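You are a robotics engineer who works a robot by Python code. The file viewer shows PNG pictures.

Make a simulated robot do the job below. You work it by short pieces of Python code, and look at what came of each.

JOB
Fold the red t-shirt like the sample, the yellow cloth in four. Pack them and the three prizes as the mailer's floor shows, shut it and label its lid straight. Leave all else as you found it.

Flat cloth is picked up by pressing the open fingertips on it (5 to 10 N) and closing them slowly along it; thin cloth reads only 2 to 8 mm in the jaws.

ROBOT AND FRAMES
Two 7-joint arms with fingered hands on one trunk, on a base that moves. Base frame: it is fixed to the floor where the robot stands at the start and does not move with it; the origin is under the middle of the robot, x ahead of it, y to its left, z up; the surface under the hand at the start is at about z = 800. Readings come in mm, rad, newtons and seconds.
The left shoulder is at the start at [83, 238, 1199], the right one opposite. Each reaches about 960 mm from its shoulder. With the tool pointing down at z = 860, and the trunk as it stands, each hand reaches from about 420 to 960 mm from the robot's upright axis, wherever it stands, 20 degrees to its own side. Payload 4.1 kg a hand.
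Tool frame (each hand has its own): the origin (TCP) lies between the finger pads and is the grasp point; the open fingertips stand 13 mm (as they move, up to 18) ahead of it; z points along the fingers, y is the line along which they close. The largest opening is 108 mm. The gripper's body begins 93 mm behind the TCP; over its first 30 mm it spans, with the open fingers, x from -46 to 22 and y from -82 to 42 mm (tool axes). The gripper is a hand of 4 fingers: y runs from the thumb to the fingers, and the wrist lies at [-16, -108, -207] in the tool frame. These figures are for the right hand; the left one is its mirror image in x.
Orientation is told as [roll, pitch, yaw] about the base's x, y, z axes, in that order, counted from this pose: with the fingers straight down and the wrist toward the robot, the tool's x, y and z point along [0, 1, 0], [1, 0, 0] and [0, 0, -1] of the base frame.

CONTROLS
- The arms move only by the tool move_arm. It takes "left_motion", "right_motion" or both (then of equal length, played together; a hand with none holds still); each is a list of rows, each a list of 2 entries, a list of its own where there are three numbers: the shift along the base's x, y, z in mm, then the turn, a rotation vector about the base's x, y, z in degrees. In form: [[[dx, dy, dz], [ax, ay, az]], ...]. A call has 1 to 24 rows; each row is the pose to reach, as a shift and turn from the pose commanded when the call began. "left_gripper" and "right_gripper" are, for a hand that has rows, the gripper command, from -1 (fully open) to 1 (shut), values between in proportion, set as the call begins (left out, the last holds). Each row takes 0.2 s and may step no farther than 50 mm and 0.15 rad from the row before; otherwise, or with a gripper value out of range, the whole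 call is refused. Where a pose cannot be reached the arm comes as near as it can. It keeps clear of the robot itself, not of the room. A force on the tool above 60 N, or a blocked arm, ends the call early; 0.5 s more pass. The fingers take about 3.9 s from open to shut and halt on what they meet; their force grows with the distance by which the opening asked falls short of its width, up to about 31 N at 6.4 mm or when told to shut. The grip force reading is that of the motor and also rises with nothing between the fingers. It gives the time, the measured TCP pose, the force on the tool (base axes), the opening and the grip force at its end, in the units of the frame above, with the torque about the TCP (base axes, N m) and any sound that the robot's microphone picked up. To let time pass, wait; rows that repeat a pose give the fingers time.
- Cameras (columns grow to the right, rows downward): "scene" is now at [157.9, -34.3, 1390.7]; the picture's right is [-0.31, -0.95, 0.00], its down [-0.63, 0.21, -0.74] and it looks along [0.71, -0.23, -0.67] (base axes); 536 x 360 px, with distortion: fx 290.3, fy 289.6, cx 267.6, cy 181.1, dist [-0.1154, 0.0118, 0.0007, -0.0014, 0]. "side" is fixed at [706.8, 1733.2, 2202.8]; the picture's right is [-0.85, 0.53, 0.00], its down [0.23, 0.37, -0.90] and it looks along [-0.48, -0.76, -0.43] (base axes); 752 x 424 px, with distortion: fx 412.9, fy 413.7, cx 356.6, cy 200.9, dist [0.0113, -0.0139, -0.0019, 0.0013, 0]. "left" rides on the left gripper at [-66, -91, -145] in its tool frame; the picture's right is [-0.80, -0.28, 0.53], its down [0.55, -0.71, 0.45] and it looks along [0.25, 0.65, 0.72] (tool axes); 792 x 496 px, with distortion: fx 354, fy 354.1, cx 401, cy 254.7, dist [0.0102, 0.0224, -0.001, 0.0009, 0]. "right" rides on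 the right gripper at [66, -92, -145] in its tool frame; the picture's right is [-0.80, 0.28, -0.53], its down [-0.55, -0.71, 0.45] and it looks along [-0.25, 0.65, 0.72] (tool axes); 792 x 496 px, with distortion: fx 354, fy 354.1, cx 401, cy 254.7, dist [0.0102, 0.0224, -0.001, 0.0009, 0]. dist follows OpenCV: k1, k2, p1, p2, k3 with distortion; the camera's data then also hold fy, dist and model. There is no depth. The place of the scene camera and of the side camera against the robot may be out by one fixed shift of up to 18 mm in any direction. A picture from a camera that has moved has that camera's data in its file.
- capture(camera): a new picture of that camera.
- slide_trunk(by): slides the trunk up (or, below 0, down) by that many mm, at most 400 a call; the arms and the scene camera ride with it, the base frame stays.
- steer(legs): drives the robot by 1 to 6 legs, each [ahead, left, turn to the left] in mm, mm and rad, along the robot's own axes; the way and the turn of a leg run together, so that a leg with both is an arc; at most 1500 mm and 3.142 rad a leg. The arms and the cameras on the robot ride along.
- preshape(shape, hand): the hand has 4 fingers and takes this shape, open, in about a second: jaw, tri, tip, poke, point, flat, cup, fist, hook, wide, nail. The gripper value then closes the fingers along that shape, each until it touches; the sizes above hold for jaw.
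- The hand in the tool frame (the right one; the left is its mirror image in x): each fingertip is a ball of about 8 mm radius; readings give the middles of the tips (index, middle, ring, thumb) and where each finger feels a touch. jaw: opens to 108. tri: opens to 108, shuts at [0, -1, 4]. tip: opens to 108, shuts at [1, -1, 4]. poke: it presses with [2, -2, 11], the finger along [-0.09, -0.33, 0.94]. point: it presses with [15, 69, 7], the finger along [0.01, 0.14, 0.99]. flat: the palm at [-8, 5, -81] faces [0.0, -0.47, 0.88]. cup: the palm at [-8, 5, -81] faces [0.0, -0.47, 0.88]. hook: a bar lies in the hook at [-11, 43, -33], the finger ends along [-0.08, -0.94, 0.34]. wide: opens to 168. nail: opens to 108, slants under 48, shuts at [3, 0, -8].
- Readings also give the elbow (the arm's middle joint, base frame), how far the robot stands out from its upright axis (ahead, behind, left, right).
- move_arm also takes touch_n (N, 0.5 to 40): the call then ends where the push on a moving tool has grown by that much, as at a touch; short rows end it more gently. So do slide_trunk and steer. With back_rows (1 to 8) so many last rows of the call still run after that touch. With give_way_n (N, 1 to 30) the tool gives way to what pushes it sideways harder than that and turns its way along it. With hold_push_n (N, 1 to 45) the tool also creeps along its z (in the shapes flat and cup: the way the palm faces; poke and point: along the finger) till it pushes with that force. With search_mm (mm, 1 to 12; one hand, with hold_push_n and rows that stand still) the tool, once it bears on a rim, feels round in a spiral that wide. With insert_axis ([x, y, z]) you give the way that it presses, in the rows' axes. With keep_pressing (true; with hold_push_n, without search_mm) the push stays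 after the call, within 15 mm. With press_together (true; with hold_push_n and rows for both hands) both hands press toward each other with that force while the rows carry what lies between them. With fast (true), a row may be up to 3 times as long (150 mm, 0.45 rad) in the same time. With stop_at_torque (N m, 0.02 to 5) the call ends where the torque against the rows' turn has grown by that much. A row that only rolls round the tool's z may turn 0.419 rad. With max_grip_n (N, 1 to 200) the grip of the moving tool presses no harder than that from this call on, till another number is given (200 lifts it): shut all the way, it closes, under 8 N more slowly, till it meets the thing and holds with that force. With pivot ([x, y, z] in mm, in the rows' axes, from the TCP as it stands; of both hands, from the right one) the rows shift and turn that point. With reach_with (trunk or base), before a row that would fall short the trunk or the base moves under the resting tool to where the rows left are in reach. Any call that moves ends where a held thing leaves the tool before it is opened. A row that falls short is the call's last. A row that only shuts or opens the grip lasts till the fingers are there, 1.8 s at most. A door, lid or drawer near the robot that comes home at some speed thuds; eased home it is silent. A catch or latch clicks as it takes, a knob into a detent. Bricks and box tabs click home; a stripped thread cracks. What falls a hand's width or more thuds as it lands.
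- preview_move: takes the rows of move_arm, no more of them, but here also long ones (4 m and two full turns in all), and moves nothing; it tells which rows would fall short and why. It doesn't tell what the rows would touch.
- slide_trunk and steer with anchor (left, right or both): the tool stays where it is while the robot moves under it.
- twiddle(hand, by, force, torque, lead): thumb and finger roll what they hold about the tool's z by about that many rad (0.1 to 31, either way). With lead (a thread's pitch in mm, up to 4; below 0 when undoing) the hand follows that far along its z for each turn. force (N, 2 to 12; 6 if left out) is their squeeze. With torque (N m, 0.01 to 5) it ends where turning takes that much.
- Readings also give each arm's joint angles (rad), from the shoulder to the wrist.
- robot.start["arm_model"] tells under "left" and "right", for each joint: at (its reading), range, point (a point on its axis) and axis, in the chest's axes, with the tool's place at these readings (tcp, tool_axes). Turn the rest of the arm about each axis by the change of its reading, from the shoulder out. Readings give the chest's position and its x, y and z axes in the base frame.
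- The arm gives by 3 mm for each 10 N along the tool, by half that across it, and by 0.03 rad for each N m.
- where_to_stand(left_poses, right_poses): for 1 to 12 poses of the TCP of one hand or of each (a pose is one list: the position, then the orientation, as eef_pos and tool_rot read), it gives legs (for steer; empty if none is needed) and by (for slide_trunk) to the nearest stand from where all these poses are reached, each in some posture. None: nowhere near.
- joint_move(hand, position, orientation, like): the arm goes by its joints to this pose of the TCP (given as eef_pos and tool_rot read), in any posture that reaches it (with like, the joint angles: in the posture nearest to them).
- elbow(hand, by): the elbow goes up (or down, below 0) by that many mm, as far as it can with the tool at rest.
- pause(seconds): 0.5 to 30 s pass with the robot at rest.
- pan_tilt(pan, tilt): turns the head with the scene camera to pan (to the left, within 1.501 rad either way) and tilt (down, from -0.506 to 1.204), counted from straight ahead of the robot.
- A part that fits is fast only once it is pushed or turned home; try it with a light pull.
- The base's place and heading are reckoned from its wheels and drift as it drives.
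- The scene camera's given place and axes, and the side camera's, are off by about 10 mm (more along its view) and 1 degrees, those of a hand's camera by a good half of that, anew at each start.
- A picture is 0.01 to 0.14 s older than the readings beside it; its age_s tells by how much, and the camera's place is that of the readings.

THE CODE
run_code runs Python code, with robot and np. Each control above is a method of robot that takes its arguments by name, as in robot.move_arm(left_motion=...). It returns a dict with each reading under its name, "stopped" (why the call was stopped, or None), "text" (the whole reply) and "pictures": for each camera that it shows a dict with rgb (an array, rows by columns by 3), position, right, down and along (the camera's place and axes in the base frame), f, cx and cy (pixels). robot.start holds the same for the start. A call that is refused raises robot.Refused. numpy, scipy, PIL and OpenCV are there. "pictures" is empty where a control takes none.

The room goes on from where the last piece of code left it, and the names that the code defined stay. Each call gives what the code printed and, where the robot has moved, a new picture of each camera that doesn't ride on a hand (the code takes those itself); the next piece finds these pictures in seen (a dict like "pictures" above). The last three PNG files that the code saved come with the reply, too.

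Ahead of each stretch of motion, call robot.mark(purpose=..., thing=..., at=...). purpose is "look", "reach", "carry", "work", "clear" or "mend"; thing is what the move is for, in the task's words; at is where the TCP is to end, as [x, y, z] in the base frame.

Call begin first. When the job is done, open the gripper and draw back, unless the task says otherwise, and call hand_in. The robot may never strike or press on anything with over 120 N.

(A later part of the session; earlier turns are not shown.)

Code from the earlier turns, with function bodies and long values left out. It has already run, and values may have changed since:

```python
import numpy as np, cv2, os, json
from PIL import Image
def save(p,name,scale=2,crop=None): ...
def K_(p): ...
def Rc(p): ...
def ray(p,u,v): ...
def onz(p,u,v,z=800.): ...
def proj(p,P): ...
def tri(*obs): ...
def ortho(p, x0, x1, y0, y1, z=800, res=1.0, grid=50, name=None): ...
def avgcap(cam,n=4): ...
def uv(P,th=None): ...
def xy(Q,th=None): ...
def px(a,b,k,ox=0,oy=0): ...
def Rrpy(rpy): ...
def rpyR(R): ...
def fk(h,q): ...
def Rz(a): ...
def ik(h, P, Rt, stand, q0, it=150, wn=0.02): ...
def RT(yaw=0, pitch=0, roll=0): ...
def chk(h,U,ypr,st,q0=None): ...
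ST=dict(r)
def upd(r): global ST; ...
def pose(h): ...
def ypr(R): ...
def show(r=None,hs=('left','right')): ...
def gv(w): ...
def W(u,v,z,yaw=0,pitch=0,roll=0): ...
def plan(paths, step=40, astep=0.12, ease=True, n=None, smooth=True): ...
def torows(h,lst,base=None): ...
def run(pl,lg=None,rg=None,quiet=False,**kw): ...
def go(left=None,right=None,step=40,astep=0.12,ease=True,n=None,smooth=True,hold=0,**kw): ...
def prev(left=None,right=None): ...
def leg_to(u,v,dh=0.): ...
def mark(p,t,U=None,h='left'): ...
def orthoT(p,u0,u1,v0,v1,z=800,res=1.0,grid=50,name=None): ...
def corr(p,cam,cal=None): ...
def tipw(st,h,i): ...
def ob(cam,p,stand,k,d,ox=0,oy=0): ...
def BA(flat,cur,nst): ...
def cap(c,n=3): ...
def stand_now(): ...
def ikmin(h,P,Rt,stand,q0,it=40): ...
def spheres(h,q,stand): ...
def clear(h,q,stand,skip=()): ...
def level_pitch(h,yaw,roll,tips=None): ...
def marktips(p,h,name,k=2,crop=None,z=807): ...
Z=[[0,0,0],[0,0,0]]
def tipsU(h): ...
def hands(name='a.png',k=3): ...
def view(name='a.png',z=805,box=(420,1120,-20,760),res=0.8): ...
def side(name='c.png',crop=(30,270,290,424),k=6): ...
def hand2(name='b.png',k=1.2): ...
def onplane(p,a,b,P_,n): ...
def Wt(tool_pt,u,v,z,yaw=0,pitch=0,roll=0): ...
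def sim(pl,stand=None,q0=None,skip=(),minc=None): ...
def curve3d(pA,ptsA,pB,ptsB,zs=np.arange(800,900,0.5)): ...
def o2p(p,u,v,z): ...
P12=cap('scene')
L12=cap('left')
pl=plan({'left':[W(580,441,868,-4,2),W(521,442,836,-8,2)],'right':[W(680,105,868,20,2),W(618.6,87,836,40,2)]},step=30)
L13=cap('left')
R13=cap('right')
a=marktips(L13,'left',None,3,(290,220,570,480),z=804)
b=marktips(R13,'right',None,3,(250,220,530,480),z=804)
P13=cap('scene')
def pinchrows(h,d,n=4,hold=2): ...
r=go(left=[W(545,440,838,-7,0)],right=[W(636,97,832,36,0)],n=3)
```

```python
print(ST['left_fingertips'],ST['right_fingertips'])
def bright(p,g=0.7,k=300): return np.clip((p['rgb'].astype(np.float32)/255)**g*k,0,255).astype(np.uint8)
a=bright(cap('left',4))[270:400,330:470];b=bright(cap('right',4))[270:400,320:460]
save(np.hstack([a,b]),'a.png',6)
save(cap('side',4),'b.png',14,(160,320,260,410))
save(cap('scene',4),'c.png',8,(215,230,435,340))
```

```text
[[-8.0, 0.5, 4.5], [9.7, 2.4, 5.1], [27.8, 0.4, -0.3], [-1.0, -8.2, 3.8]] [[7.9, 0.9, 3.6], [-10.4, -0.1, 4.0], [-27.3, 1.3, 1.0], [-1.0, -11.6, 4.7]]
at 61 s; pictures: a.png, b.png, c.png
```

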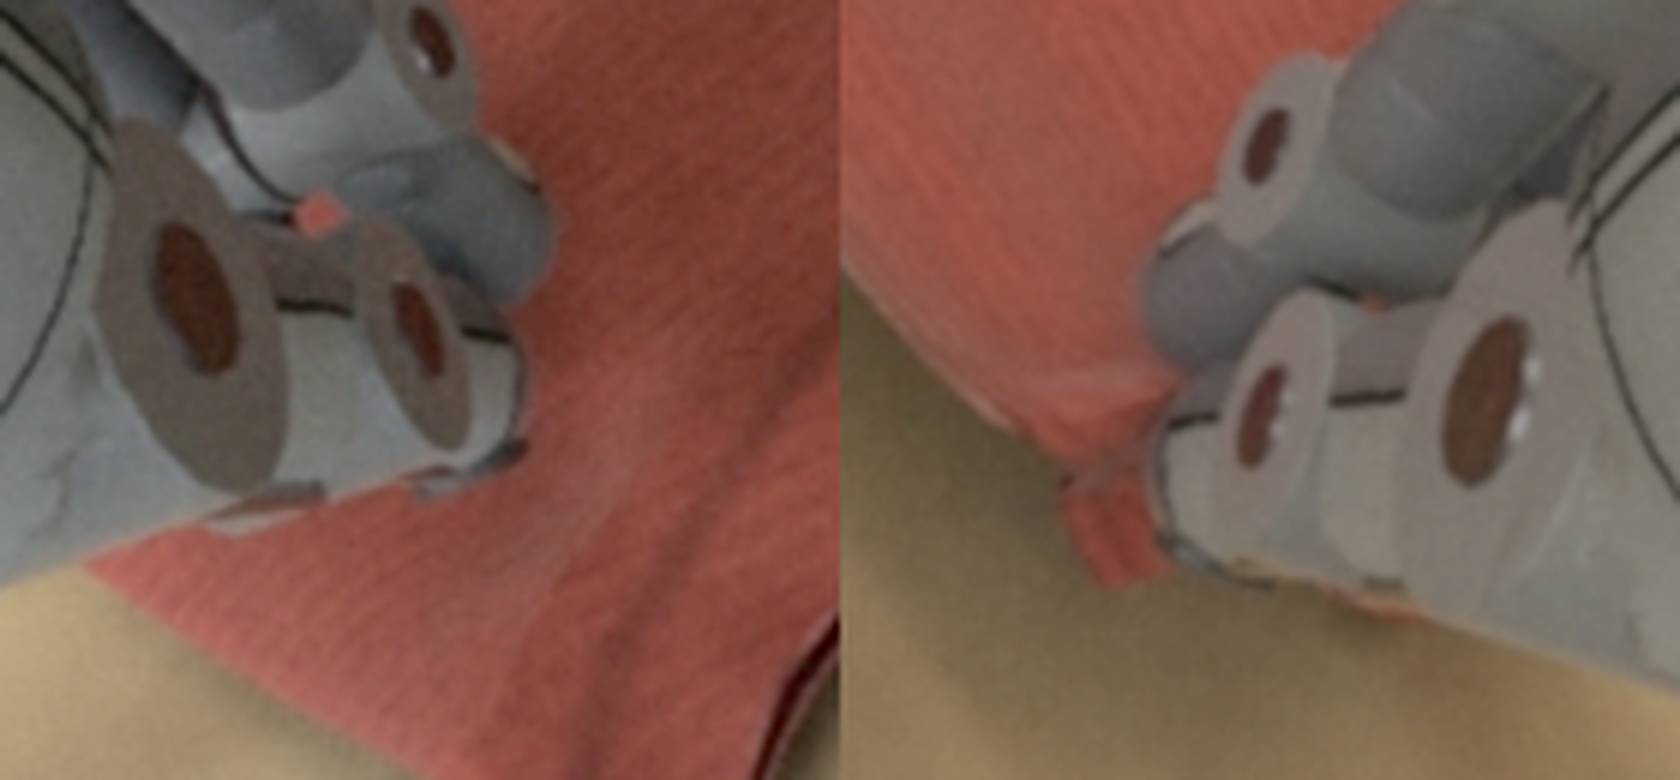

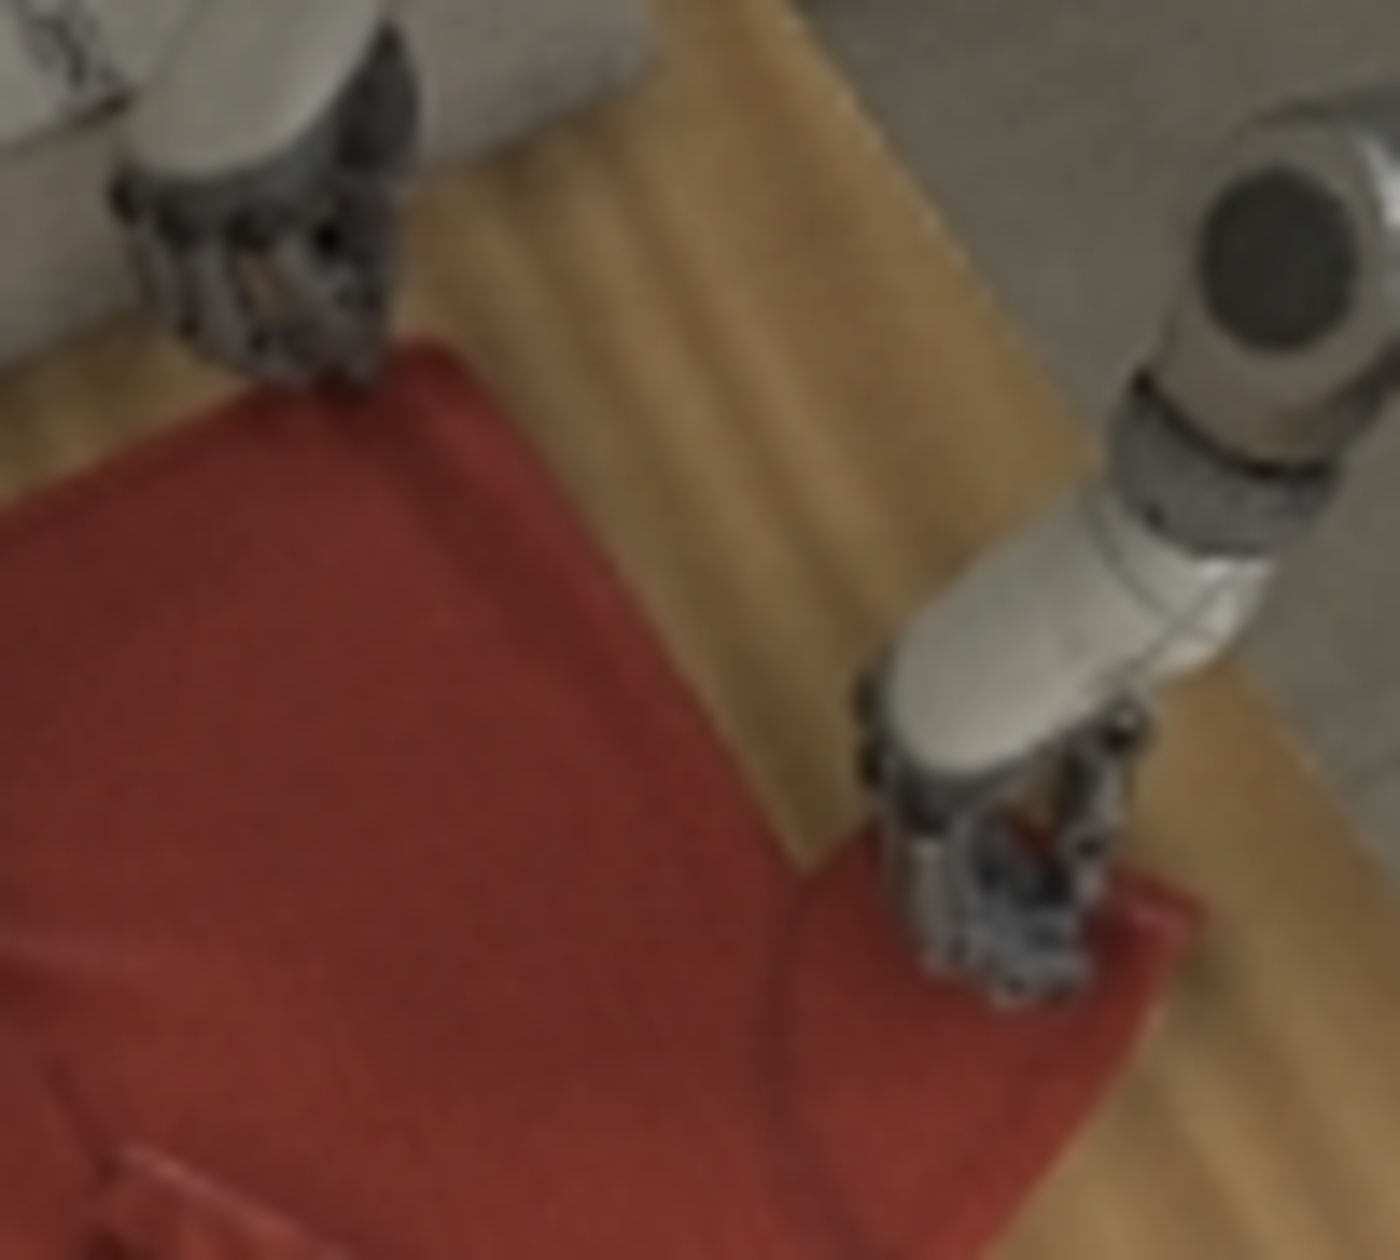

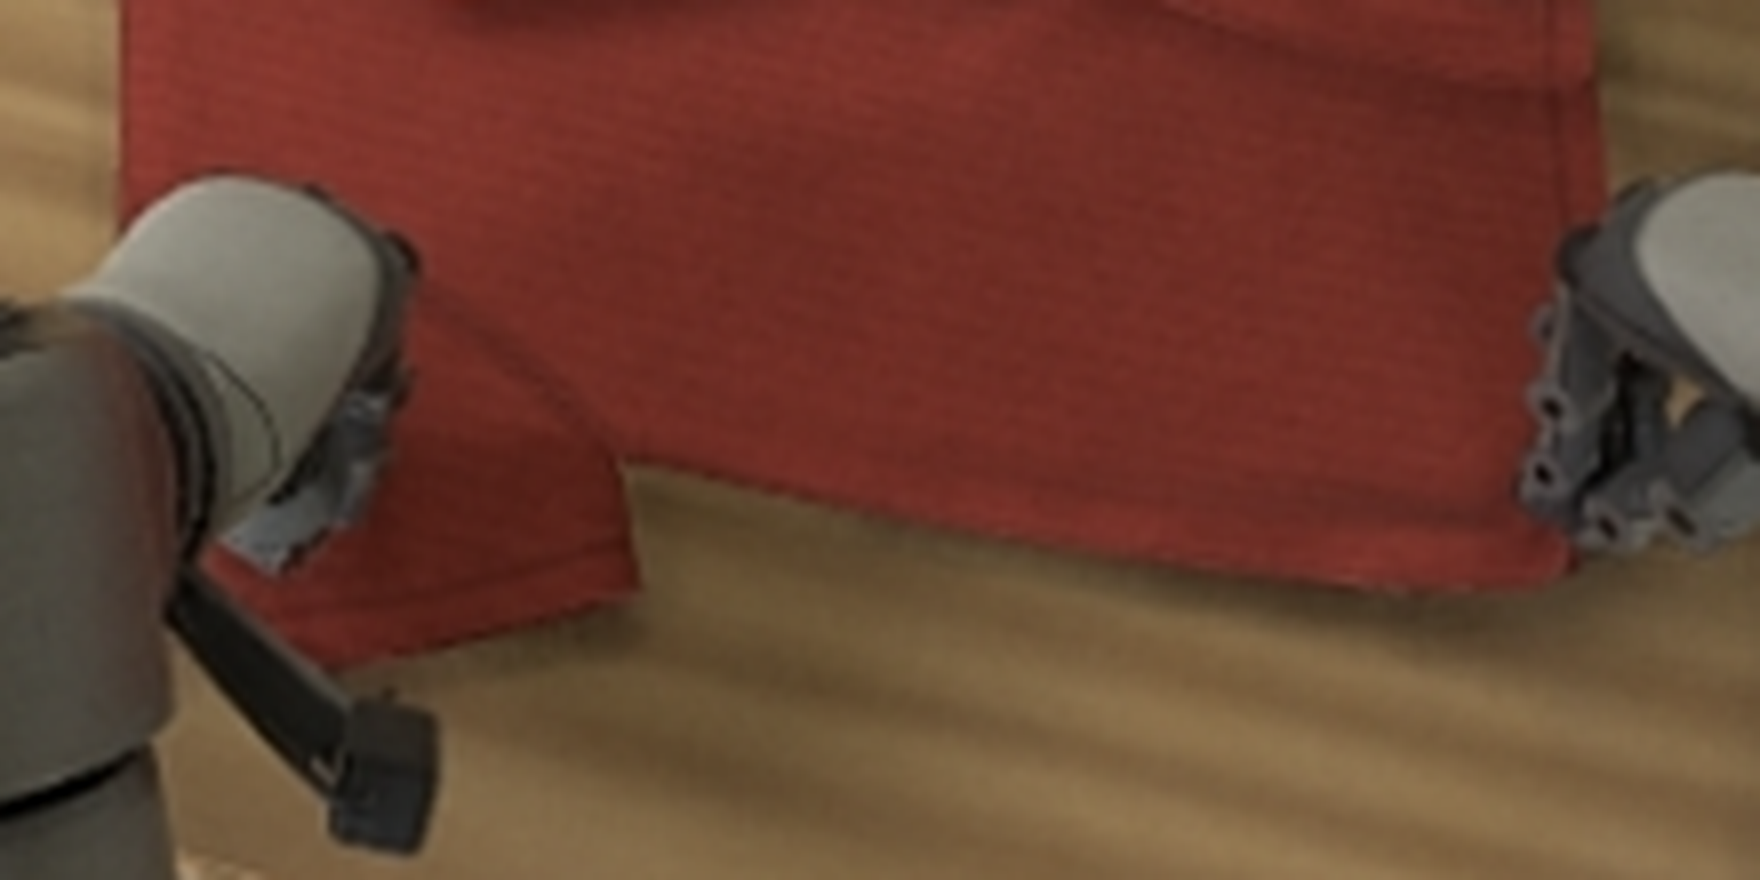

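```python
L14=cap('left');orthoT(L14,460,640,330,520,805,0.25,25,'c.png')
mark('mend','red t-shirt: pinch the near sleeve anew',[531,440,815])
r=go(left=[W(533,440,834,-8,1)],n=6,lg=gv(43),quiet=True)
L14=cap('left');marktips(L14,'left','a.png',4,(290,220,570,490),z=804);print(r['left_gripper_width'],tipsU('left'))
orthoT(L14,460,640,330,520,805,0.25,25,'b.png');
```

```text
41.8 [[561.3, 427.5, 829.9], [563.4, 446.6, 830.0], [566.4, 463.8, 834.1], [504.5, 446.5, 830.5]]
at 65 s; pictures: scene, side, c.png, a.png, b.png
```

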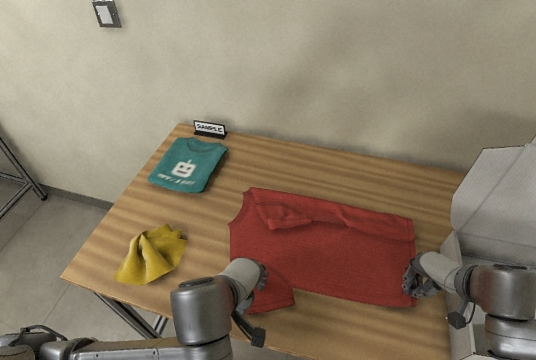

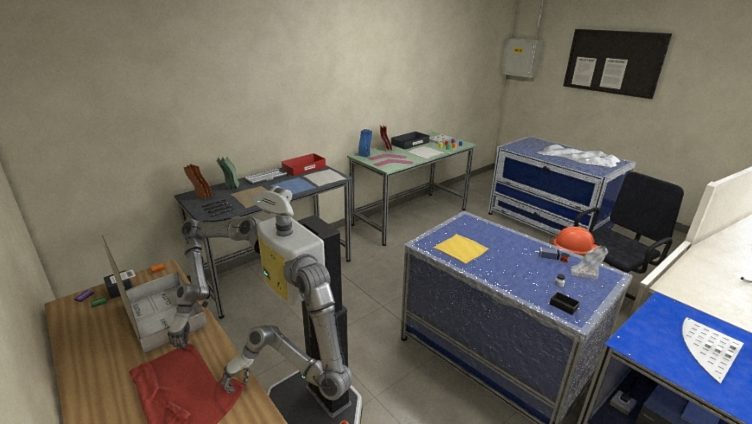

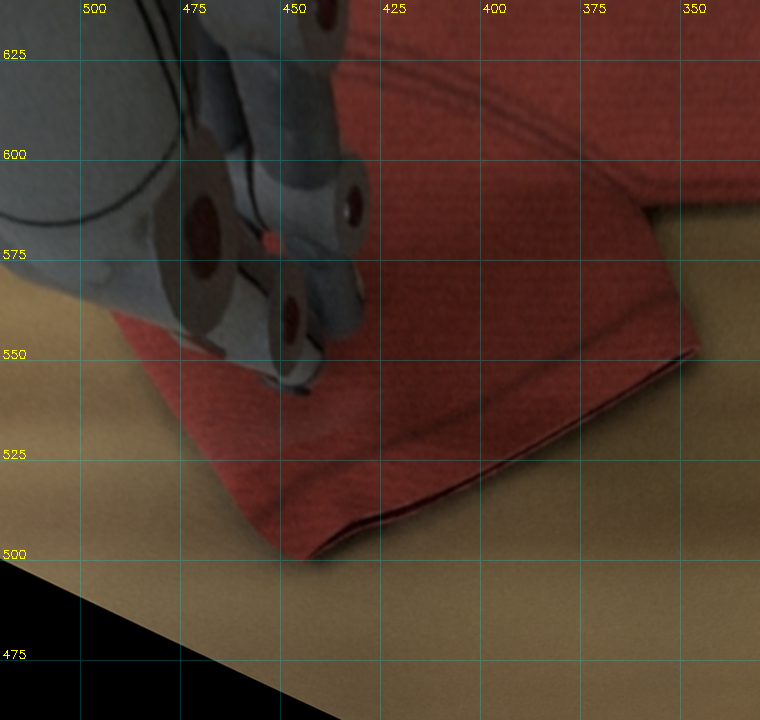

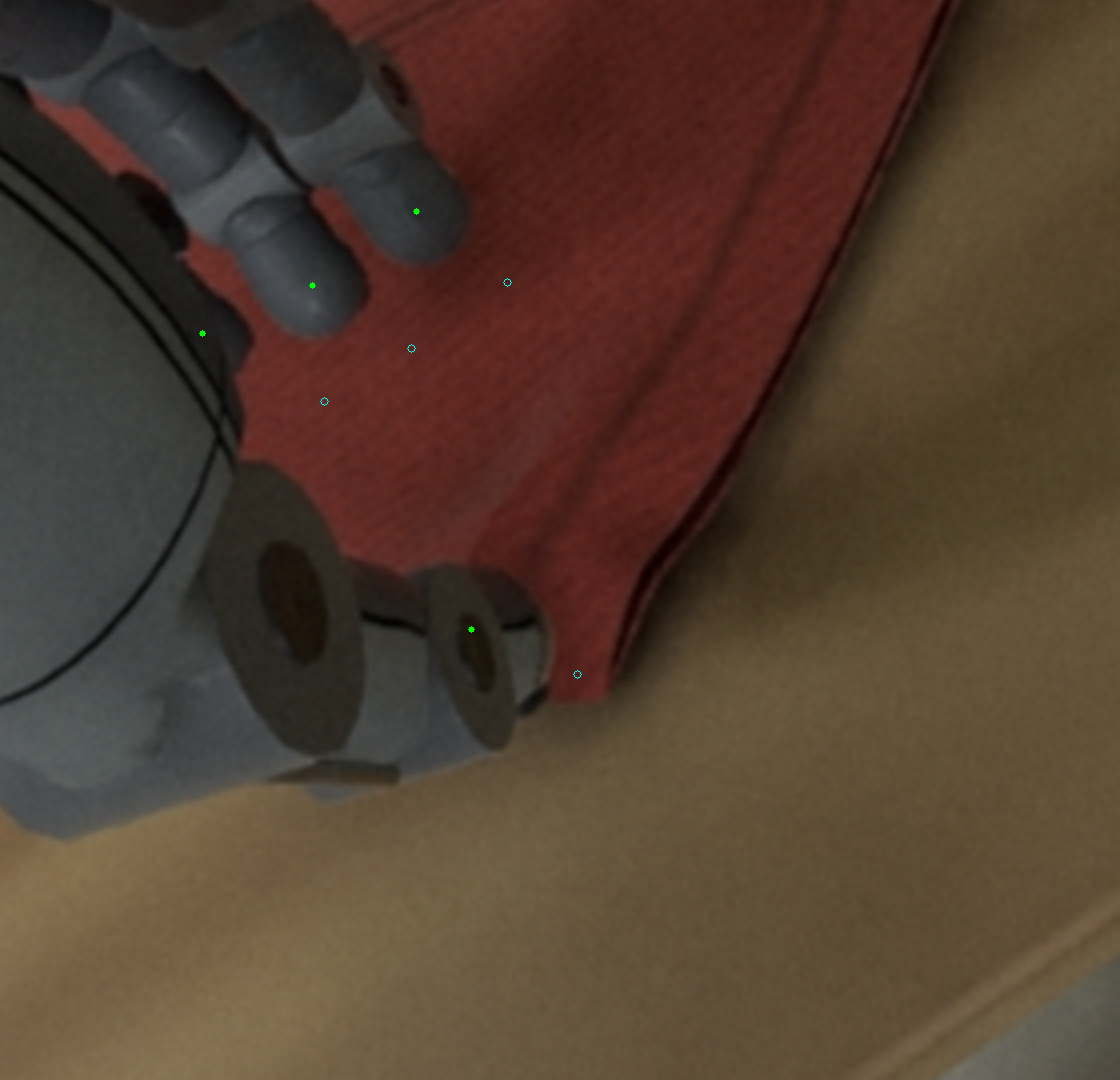

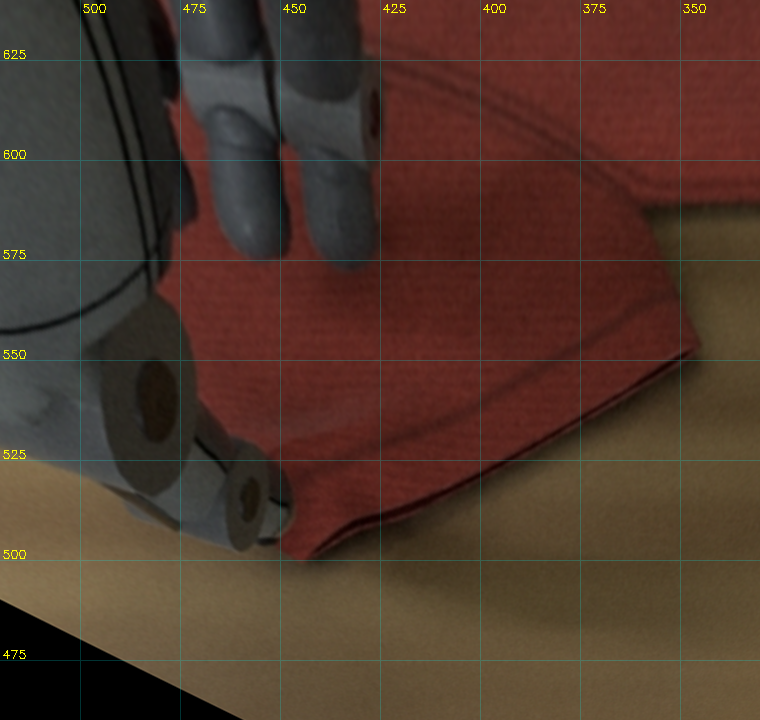

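```python
show(ST);R14=cap('right');marktips(R14,'right','a.png',4,(250,220,530,490),z=804);orthoT(R14,560,700,30,200,805,0.25,25,'b.png');
```

```text
t 64.4 stopped: None | base [150. 320.] 0.007 chest z 1265.3
  left uvz [533.3 440.5 833.6] ypr [-8.1  0.8 -0.2] F [ 2.   1.2 -1.2] w 41.8 g 0.1 elb [269. 754. 936.] q [0.09, 0.6, -1.08, 2.4, -0.22, -1.55, 1.05]
  right uvz [635.4  96.1 828.5] ypr [36.  -0.4  0. ] F [ 0.1 -0.7 -0.6] w 0.0 g 3.0 elb [ 408. -248. 1182.] q [0.74, 1.25, -1.55, 2.2, 0.18, -0.65, 1.15]
    left joints allow a turn about the tool's z of : [5.76, -1.222]
at 67 s; pictures: a.png, b.png
```

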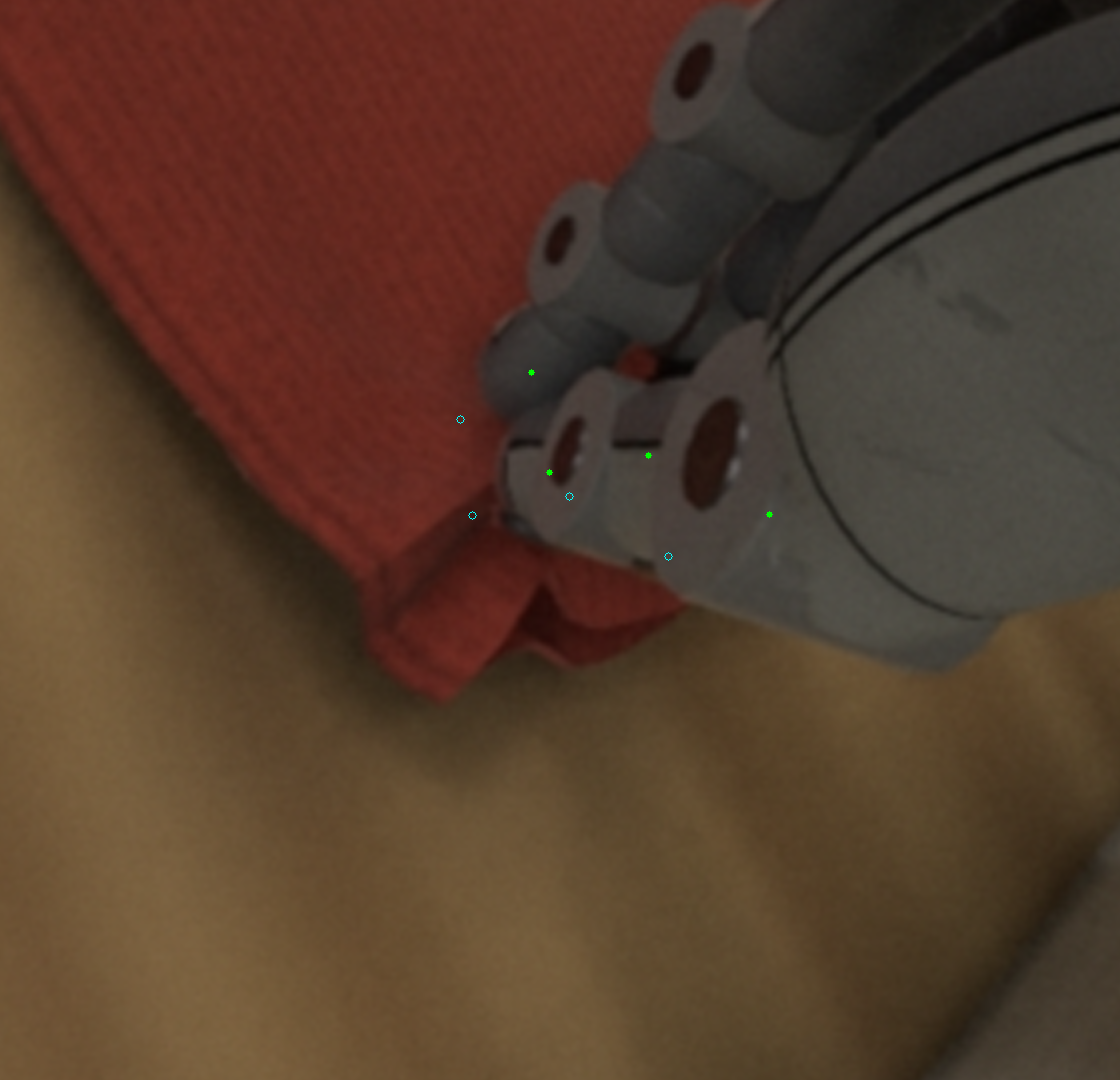

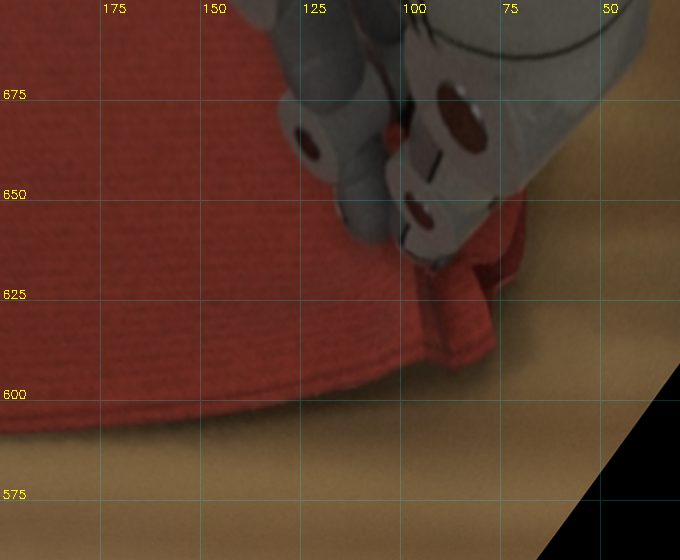

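```python
mark('mend','red t-shirt: pinch the near edge anew',[533,440,814])
r=go(right=[W(631,96,834,35,1)],n=7,rg=gv(44),quiet=True)
r=go(left=[W(534,440,816,-8,1)],right=[W(631,96,816,35,1)],n=3,quiet=True)
r=upd(robot.move_arm(left_motion=[Z]*3,right_motion=[Z]*3,hold_push_n=7)); show(r)
hands('a.png')
r=upd(robot.move_arm(left_motion=pinchrows('left',17,4,1),right_motion=pinchrows('right',17,4,1),left_gripper=gv(15),right_gripper=gv(15),hold_push_n=7,max_grip_n=12)); show(r)
print(r['left_fingertips'],r['right_fingertips'])
hands('b.png')
r=upd(robot.move_arm(left_motion=[Z]*3,right_motion=[Z]*3,left_gripper=1,right_gripper=1,hold_push_n=5,max_grip_n=12)); show(r)
print(r['left_fingertips'],r['right_fingertips'])
hands('c.png')
```

```text
t 70.7 stopped: None | base [150. 320.] 0.007 chest z 1265.4
  left uvz [533.6 439.9 813.9] ypr [-8.1  1.2  0. ] F [2.5 1.  6.9] w 43.3 g 0.1 elb [259. 754. 936.] q [0.06, 0.6, -1.08, 2.34, -0.26, -1.48, 1.06]
  right uvz [631.1  96.  814.2] ypr [34.9  1.2  0.1] F [ 0.6 -1.   4.8] w 42.0 g 0.0 elb [ 396. -249. 1164.] q [0.66, 1.23, -1.51, 2.17, 0.1, -0.64, 1.18]
    left_mean force : [1.89, 1.51, 4.4]
    right_mean force : [0.83, -0.76, 2.91]
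    right_touch : [None, None, None, [0.9, -33.9, 13.0]]
    left joints allow a turn about the tool's z of : [5.585, -1.222]
    right joints allow a turn about the tool's z of : [1.571, -5.585]
t 72.2 stopped: None | base [150. 320.] 0.007 chest z 1265.3
  left uvz [550.4 437.2 813.3] ypr [-8.   1.2 -0. ] F [3.9 0.3 1.6] w 11.2 g 3.1 elb [272. 750. 935.] q [0.09, 0.59, -1.06, 2.31, -0.22, -1.48, 1.05]
  right uvz [645.2 106.4 812.6] ypr [35.   1.3  0.2] F [ 0.4 -0.8  5.7] w 16.0 g 8.9 elb [ 409. -240. 1158.] q [0.69, 1.19, -1.51, 2.14, 0.13, -0.65, 1.18]
    left joints allow a turn about the tool's z of : [5.585, -1.222]
    right joints allow a turn about the tool's z of : [1.571, -5.585]
[[-8.5, 9.5, 2.8], [9.9, 10.4, 3.3], [28.6, 8.6, 1.2], [-1.4, -8.2, 0.9]] [[8.0, 11.0, 1.6], [-9.4, 12.2, 3.1], [-27.2, 11.3, 0.5], [2.1, -6.7, -0.4]]
t 74.6 stopped: None | base [150. 319.] 0.007 chest z 1265.4
  left uvz [550.4 437.1 813.2] ypr [-8.1  1.3 -0.1] F [ 0.6 -1.2  8. ] w 4.2 g 11.9 elb [271. 750. 935.] q [0.09, 0.59, -1.06, 2.31, -0.22, -1.47, 1.05]
  right uvz [645.3 106.1 813.4] ypr [34.9  1.2  0.2] F [ 0.7 -0.4  4.7] w 7.4 g 11.9 elb [ 409. -240. 1159.] q [0.69, 1.19, -1.51, 2.14, 0.14, -0.65, 1.17]
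    left_mean force : [1.78, -0.51, 6.04]
    right_mean force : [0.77, -0.31, 4.81]
    left joints allow a turn about the tool's z of : [5.585, -1.222]
    right joints allow a turn about the tool's z of : [1.571, -5.585]
[[-7.5, 8.9, 3.9], [9.0, 6.2, 3.2], [27.9, 4.0, 1.7], [-1.3, -6.5, 2.3]] [[9.1, 8.5, 2.8], [-8.7, 10.2, 2.8], [-27.7, 6.1, 1.5], [1.4, -7.4, 1.7]]
at 75 s; pictures: scene, side, a.png, b.png, c.png
```

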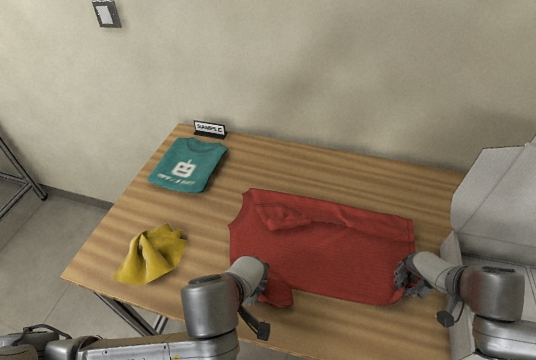

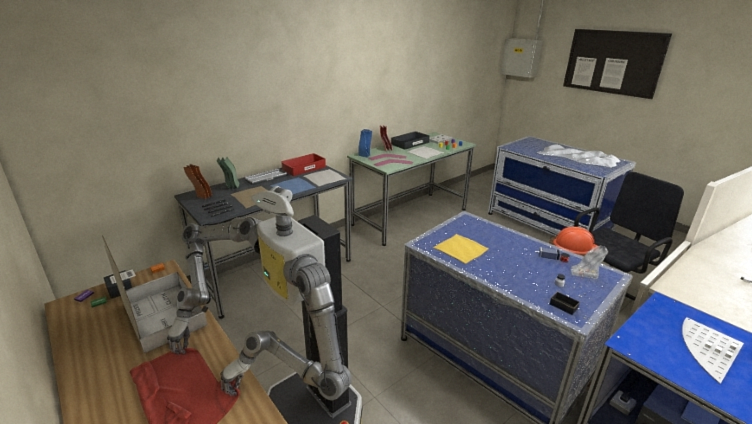

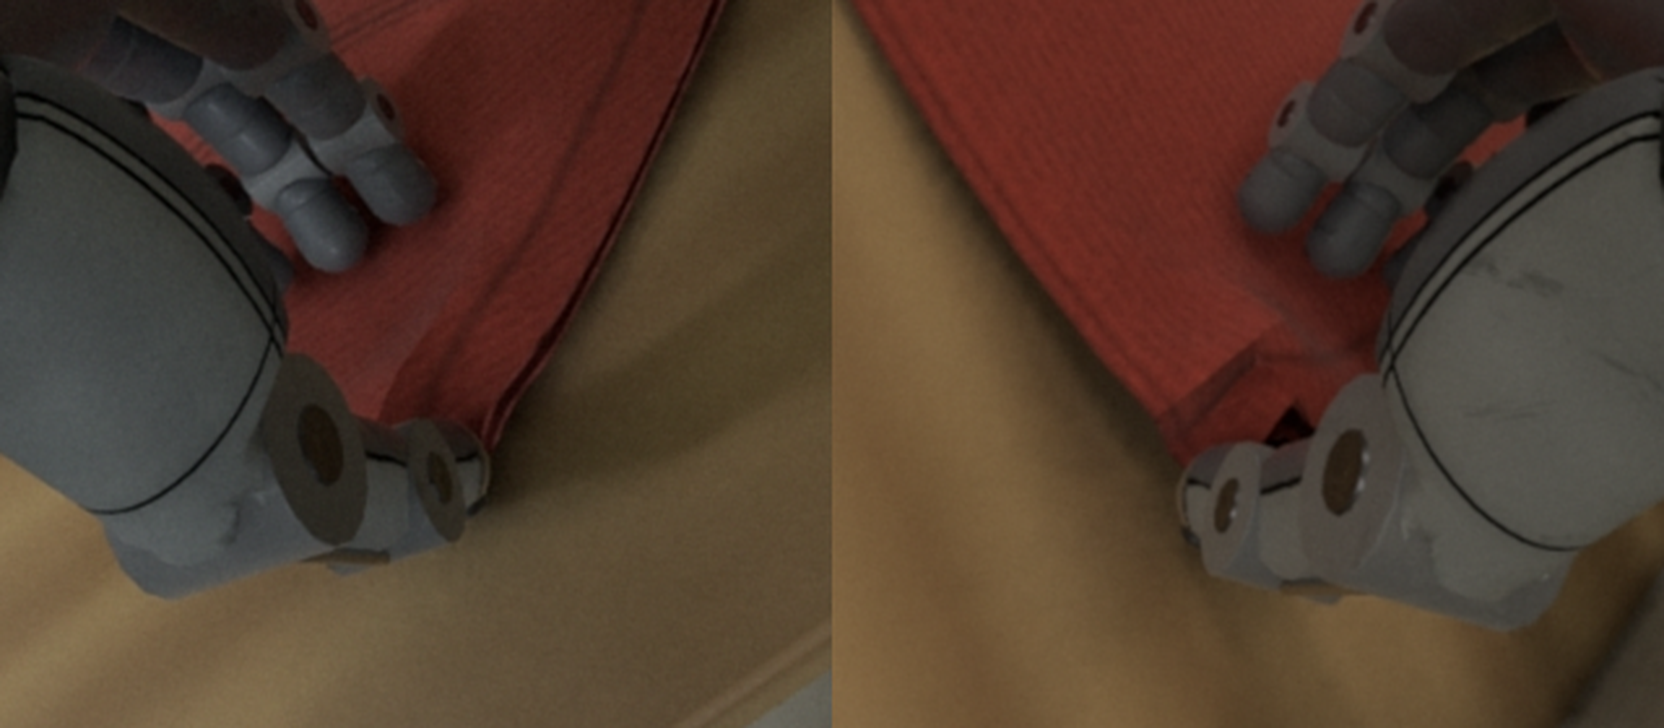

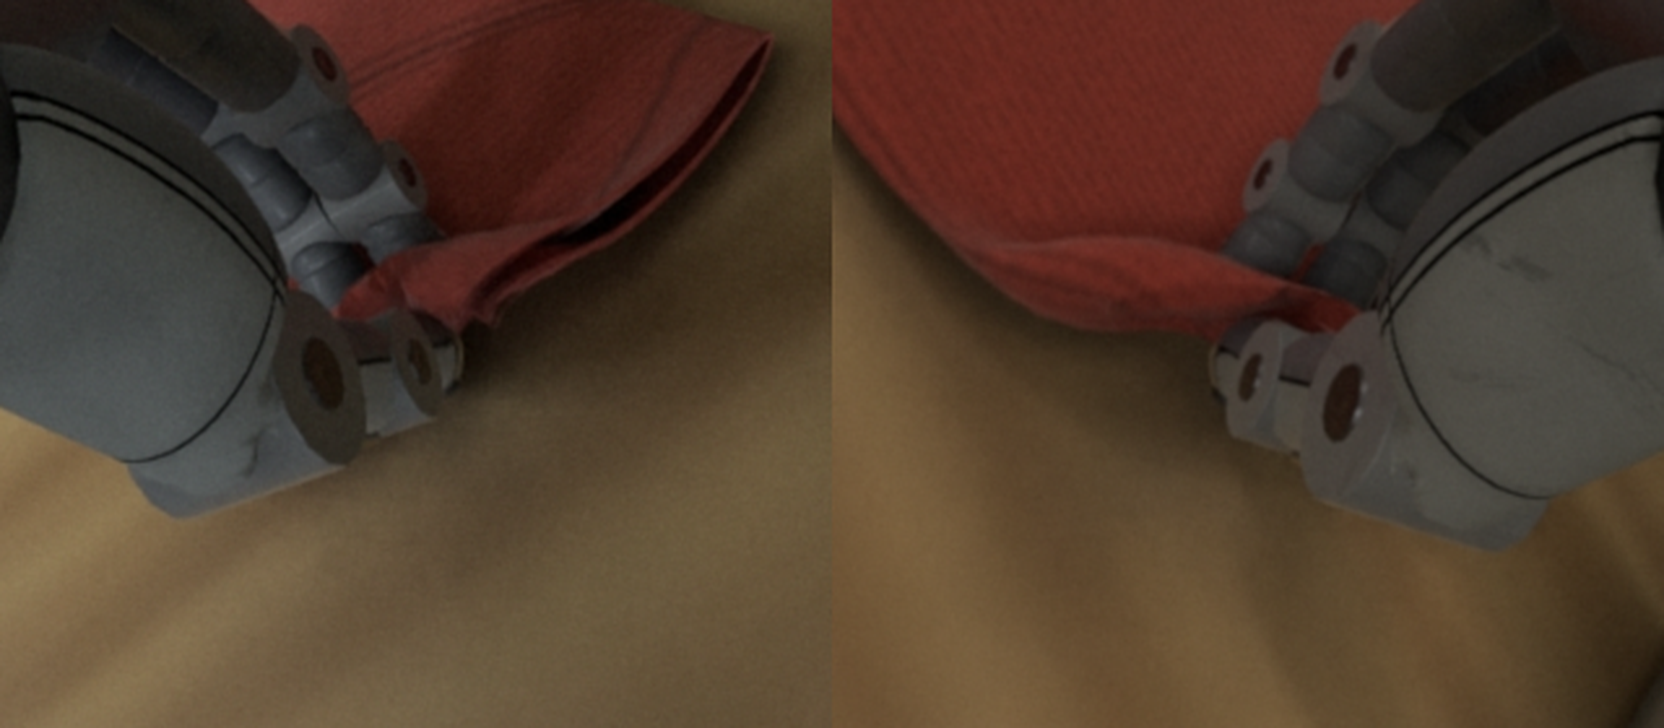

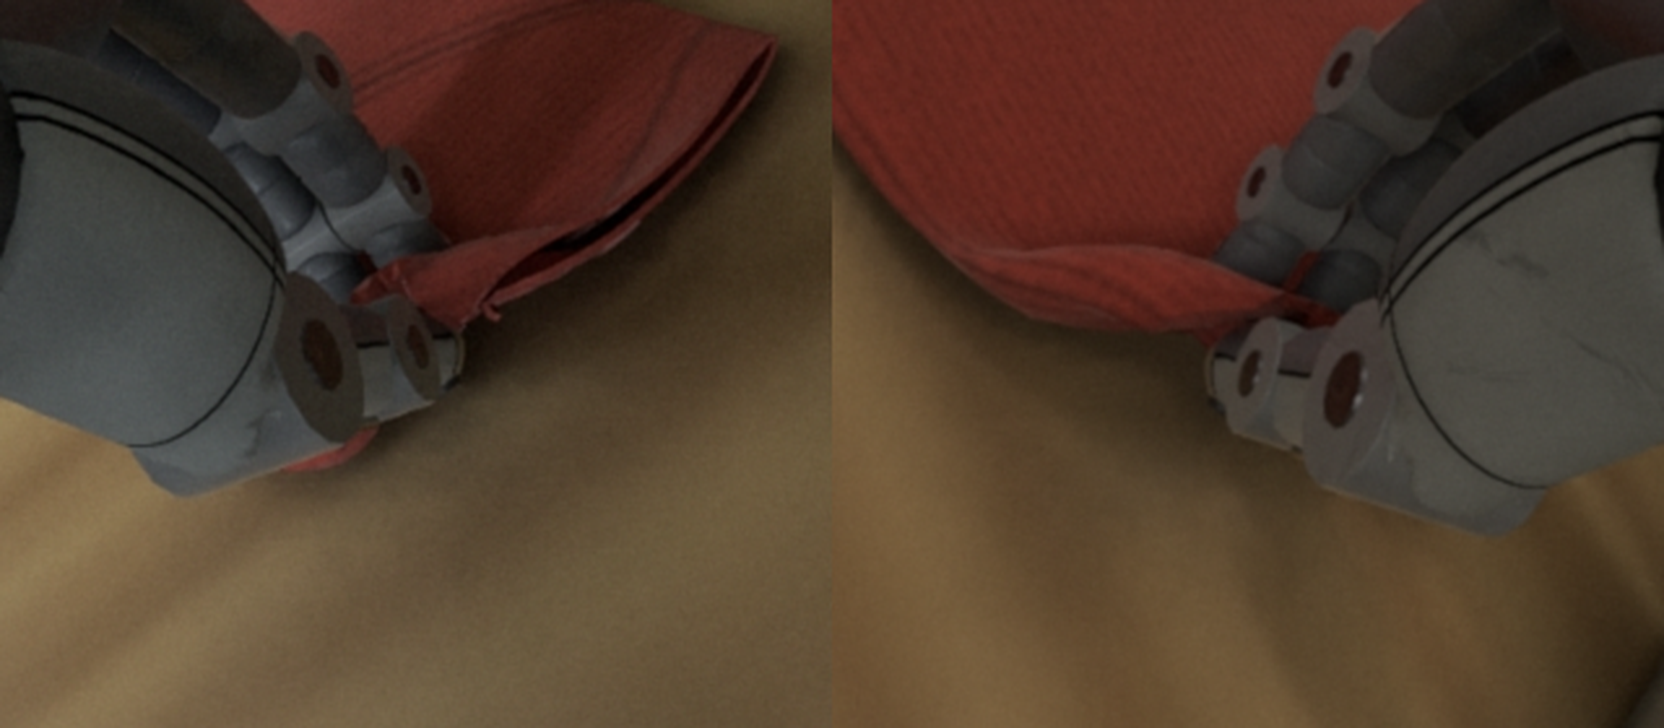

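```python
pl=plan({'left':[W(562,437,842,-7,0),W(610,437,884,-4,-3),W(672,437,902,0,-7),W(738,437,884,4,-11),W(792,437,852,8,-15)],'right':[W(647,106,830,31,0),W(657,106,846,20,-1),W(675,106,854,6,-3),W(692,106,850,-8,-5,-3),W(706,106,838,-18,-7,-5)]},step=24,astep=0.1)
sim(pl,minc=5)
mark('work','red t-shirt: fold the near side in',[792,437,849])
r=run(pl)
P15=cap('scene');orthoT(P15,550,950,0,650,810,0.5,25,'a.png');hand2('b.png');side('c.png',(60,320,270,424),8);
```

```text
left rows 14 maxerr 0 q [0.67, 0.41, -0.77, 1.66, 0.44, -1.62, 1.06] elb [ 488.  663. 1004.] {}
right rows 14 maxerr 0 q [0.81, 0.92, -1.37, 2.08, 0.47, -1.49, 1.74] elb [ 484. -169. 1120.] {'mailer': (56, 'hand', 0), 'wing_hi': (43, 'hand', 11), 'wing_lo': (24, 'hand', 13)}
t 77.9 stopped: None | base [150. 320.] 0.007 chest z 1265.8
  left uvz [792.2 437.3 850. ] ypr [  8.2 -15.3   0.4] F [0.4 1.1 1.2] w 3.0 g 11.9 elb [478. 645. 986.] q [0.63, 0.34, -0.69, 1.66, 0.36, -1.67, 0.98]
  right uvz [705.5 105.8 837. ] ypr [-17.9  -6.9  -5.2] F [ 0.8 -0.5  0.4] w 7.4 g 12.2 elb [ 482. -170. 1120.] q [0.81, 0.93, -1.37, 2.1, 0.46, -1.51, 1.74]
    left joints allow a turn about the tool's z of : [2.269, -0.698]
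    right joints allow a turn about the tool's z of : [1.396, -1.396]
at 78 s; pictures: scene, side, a.png, b.png, c.png
```

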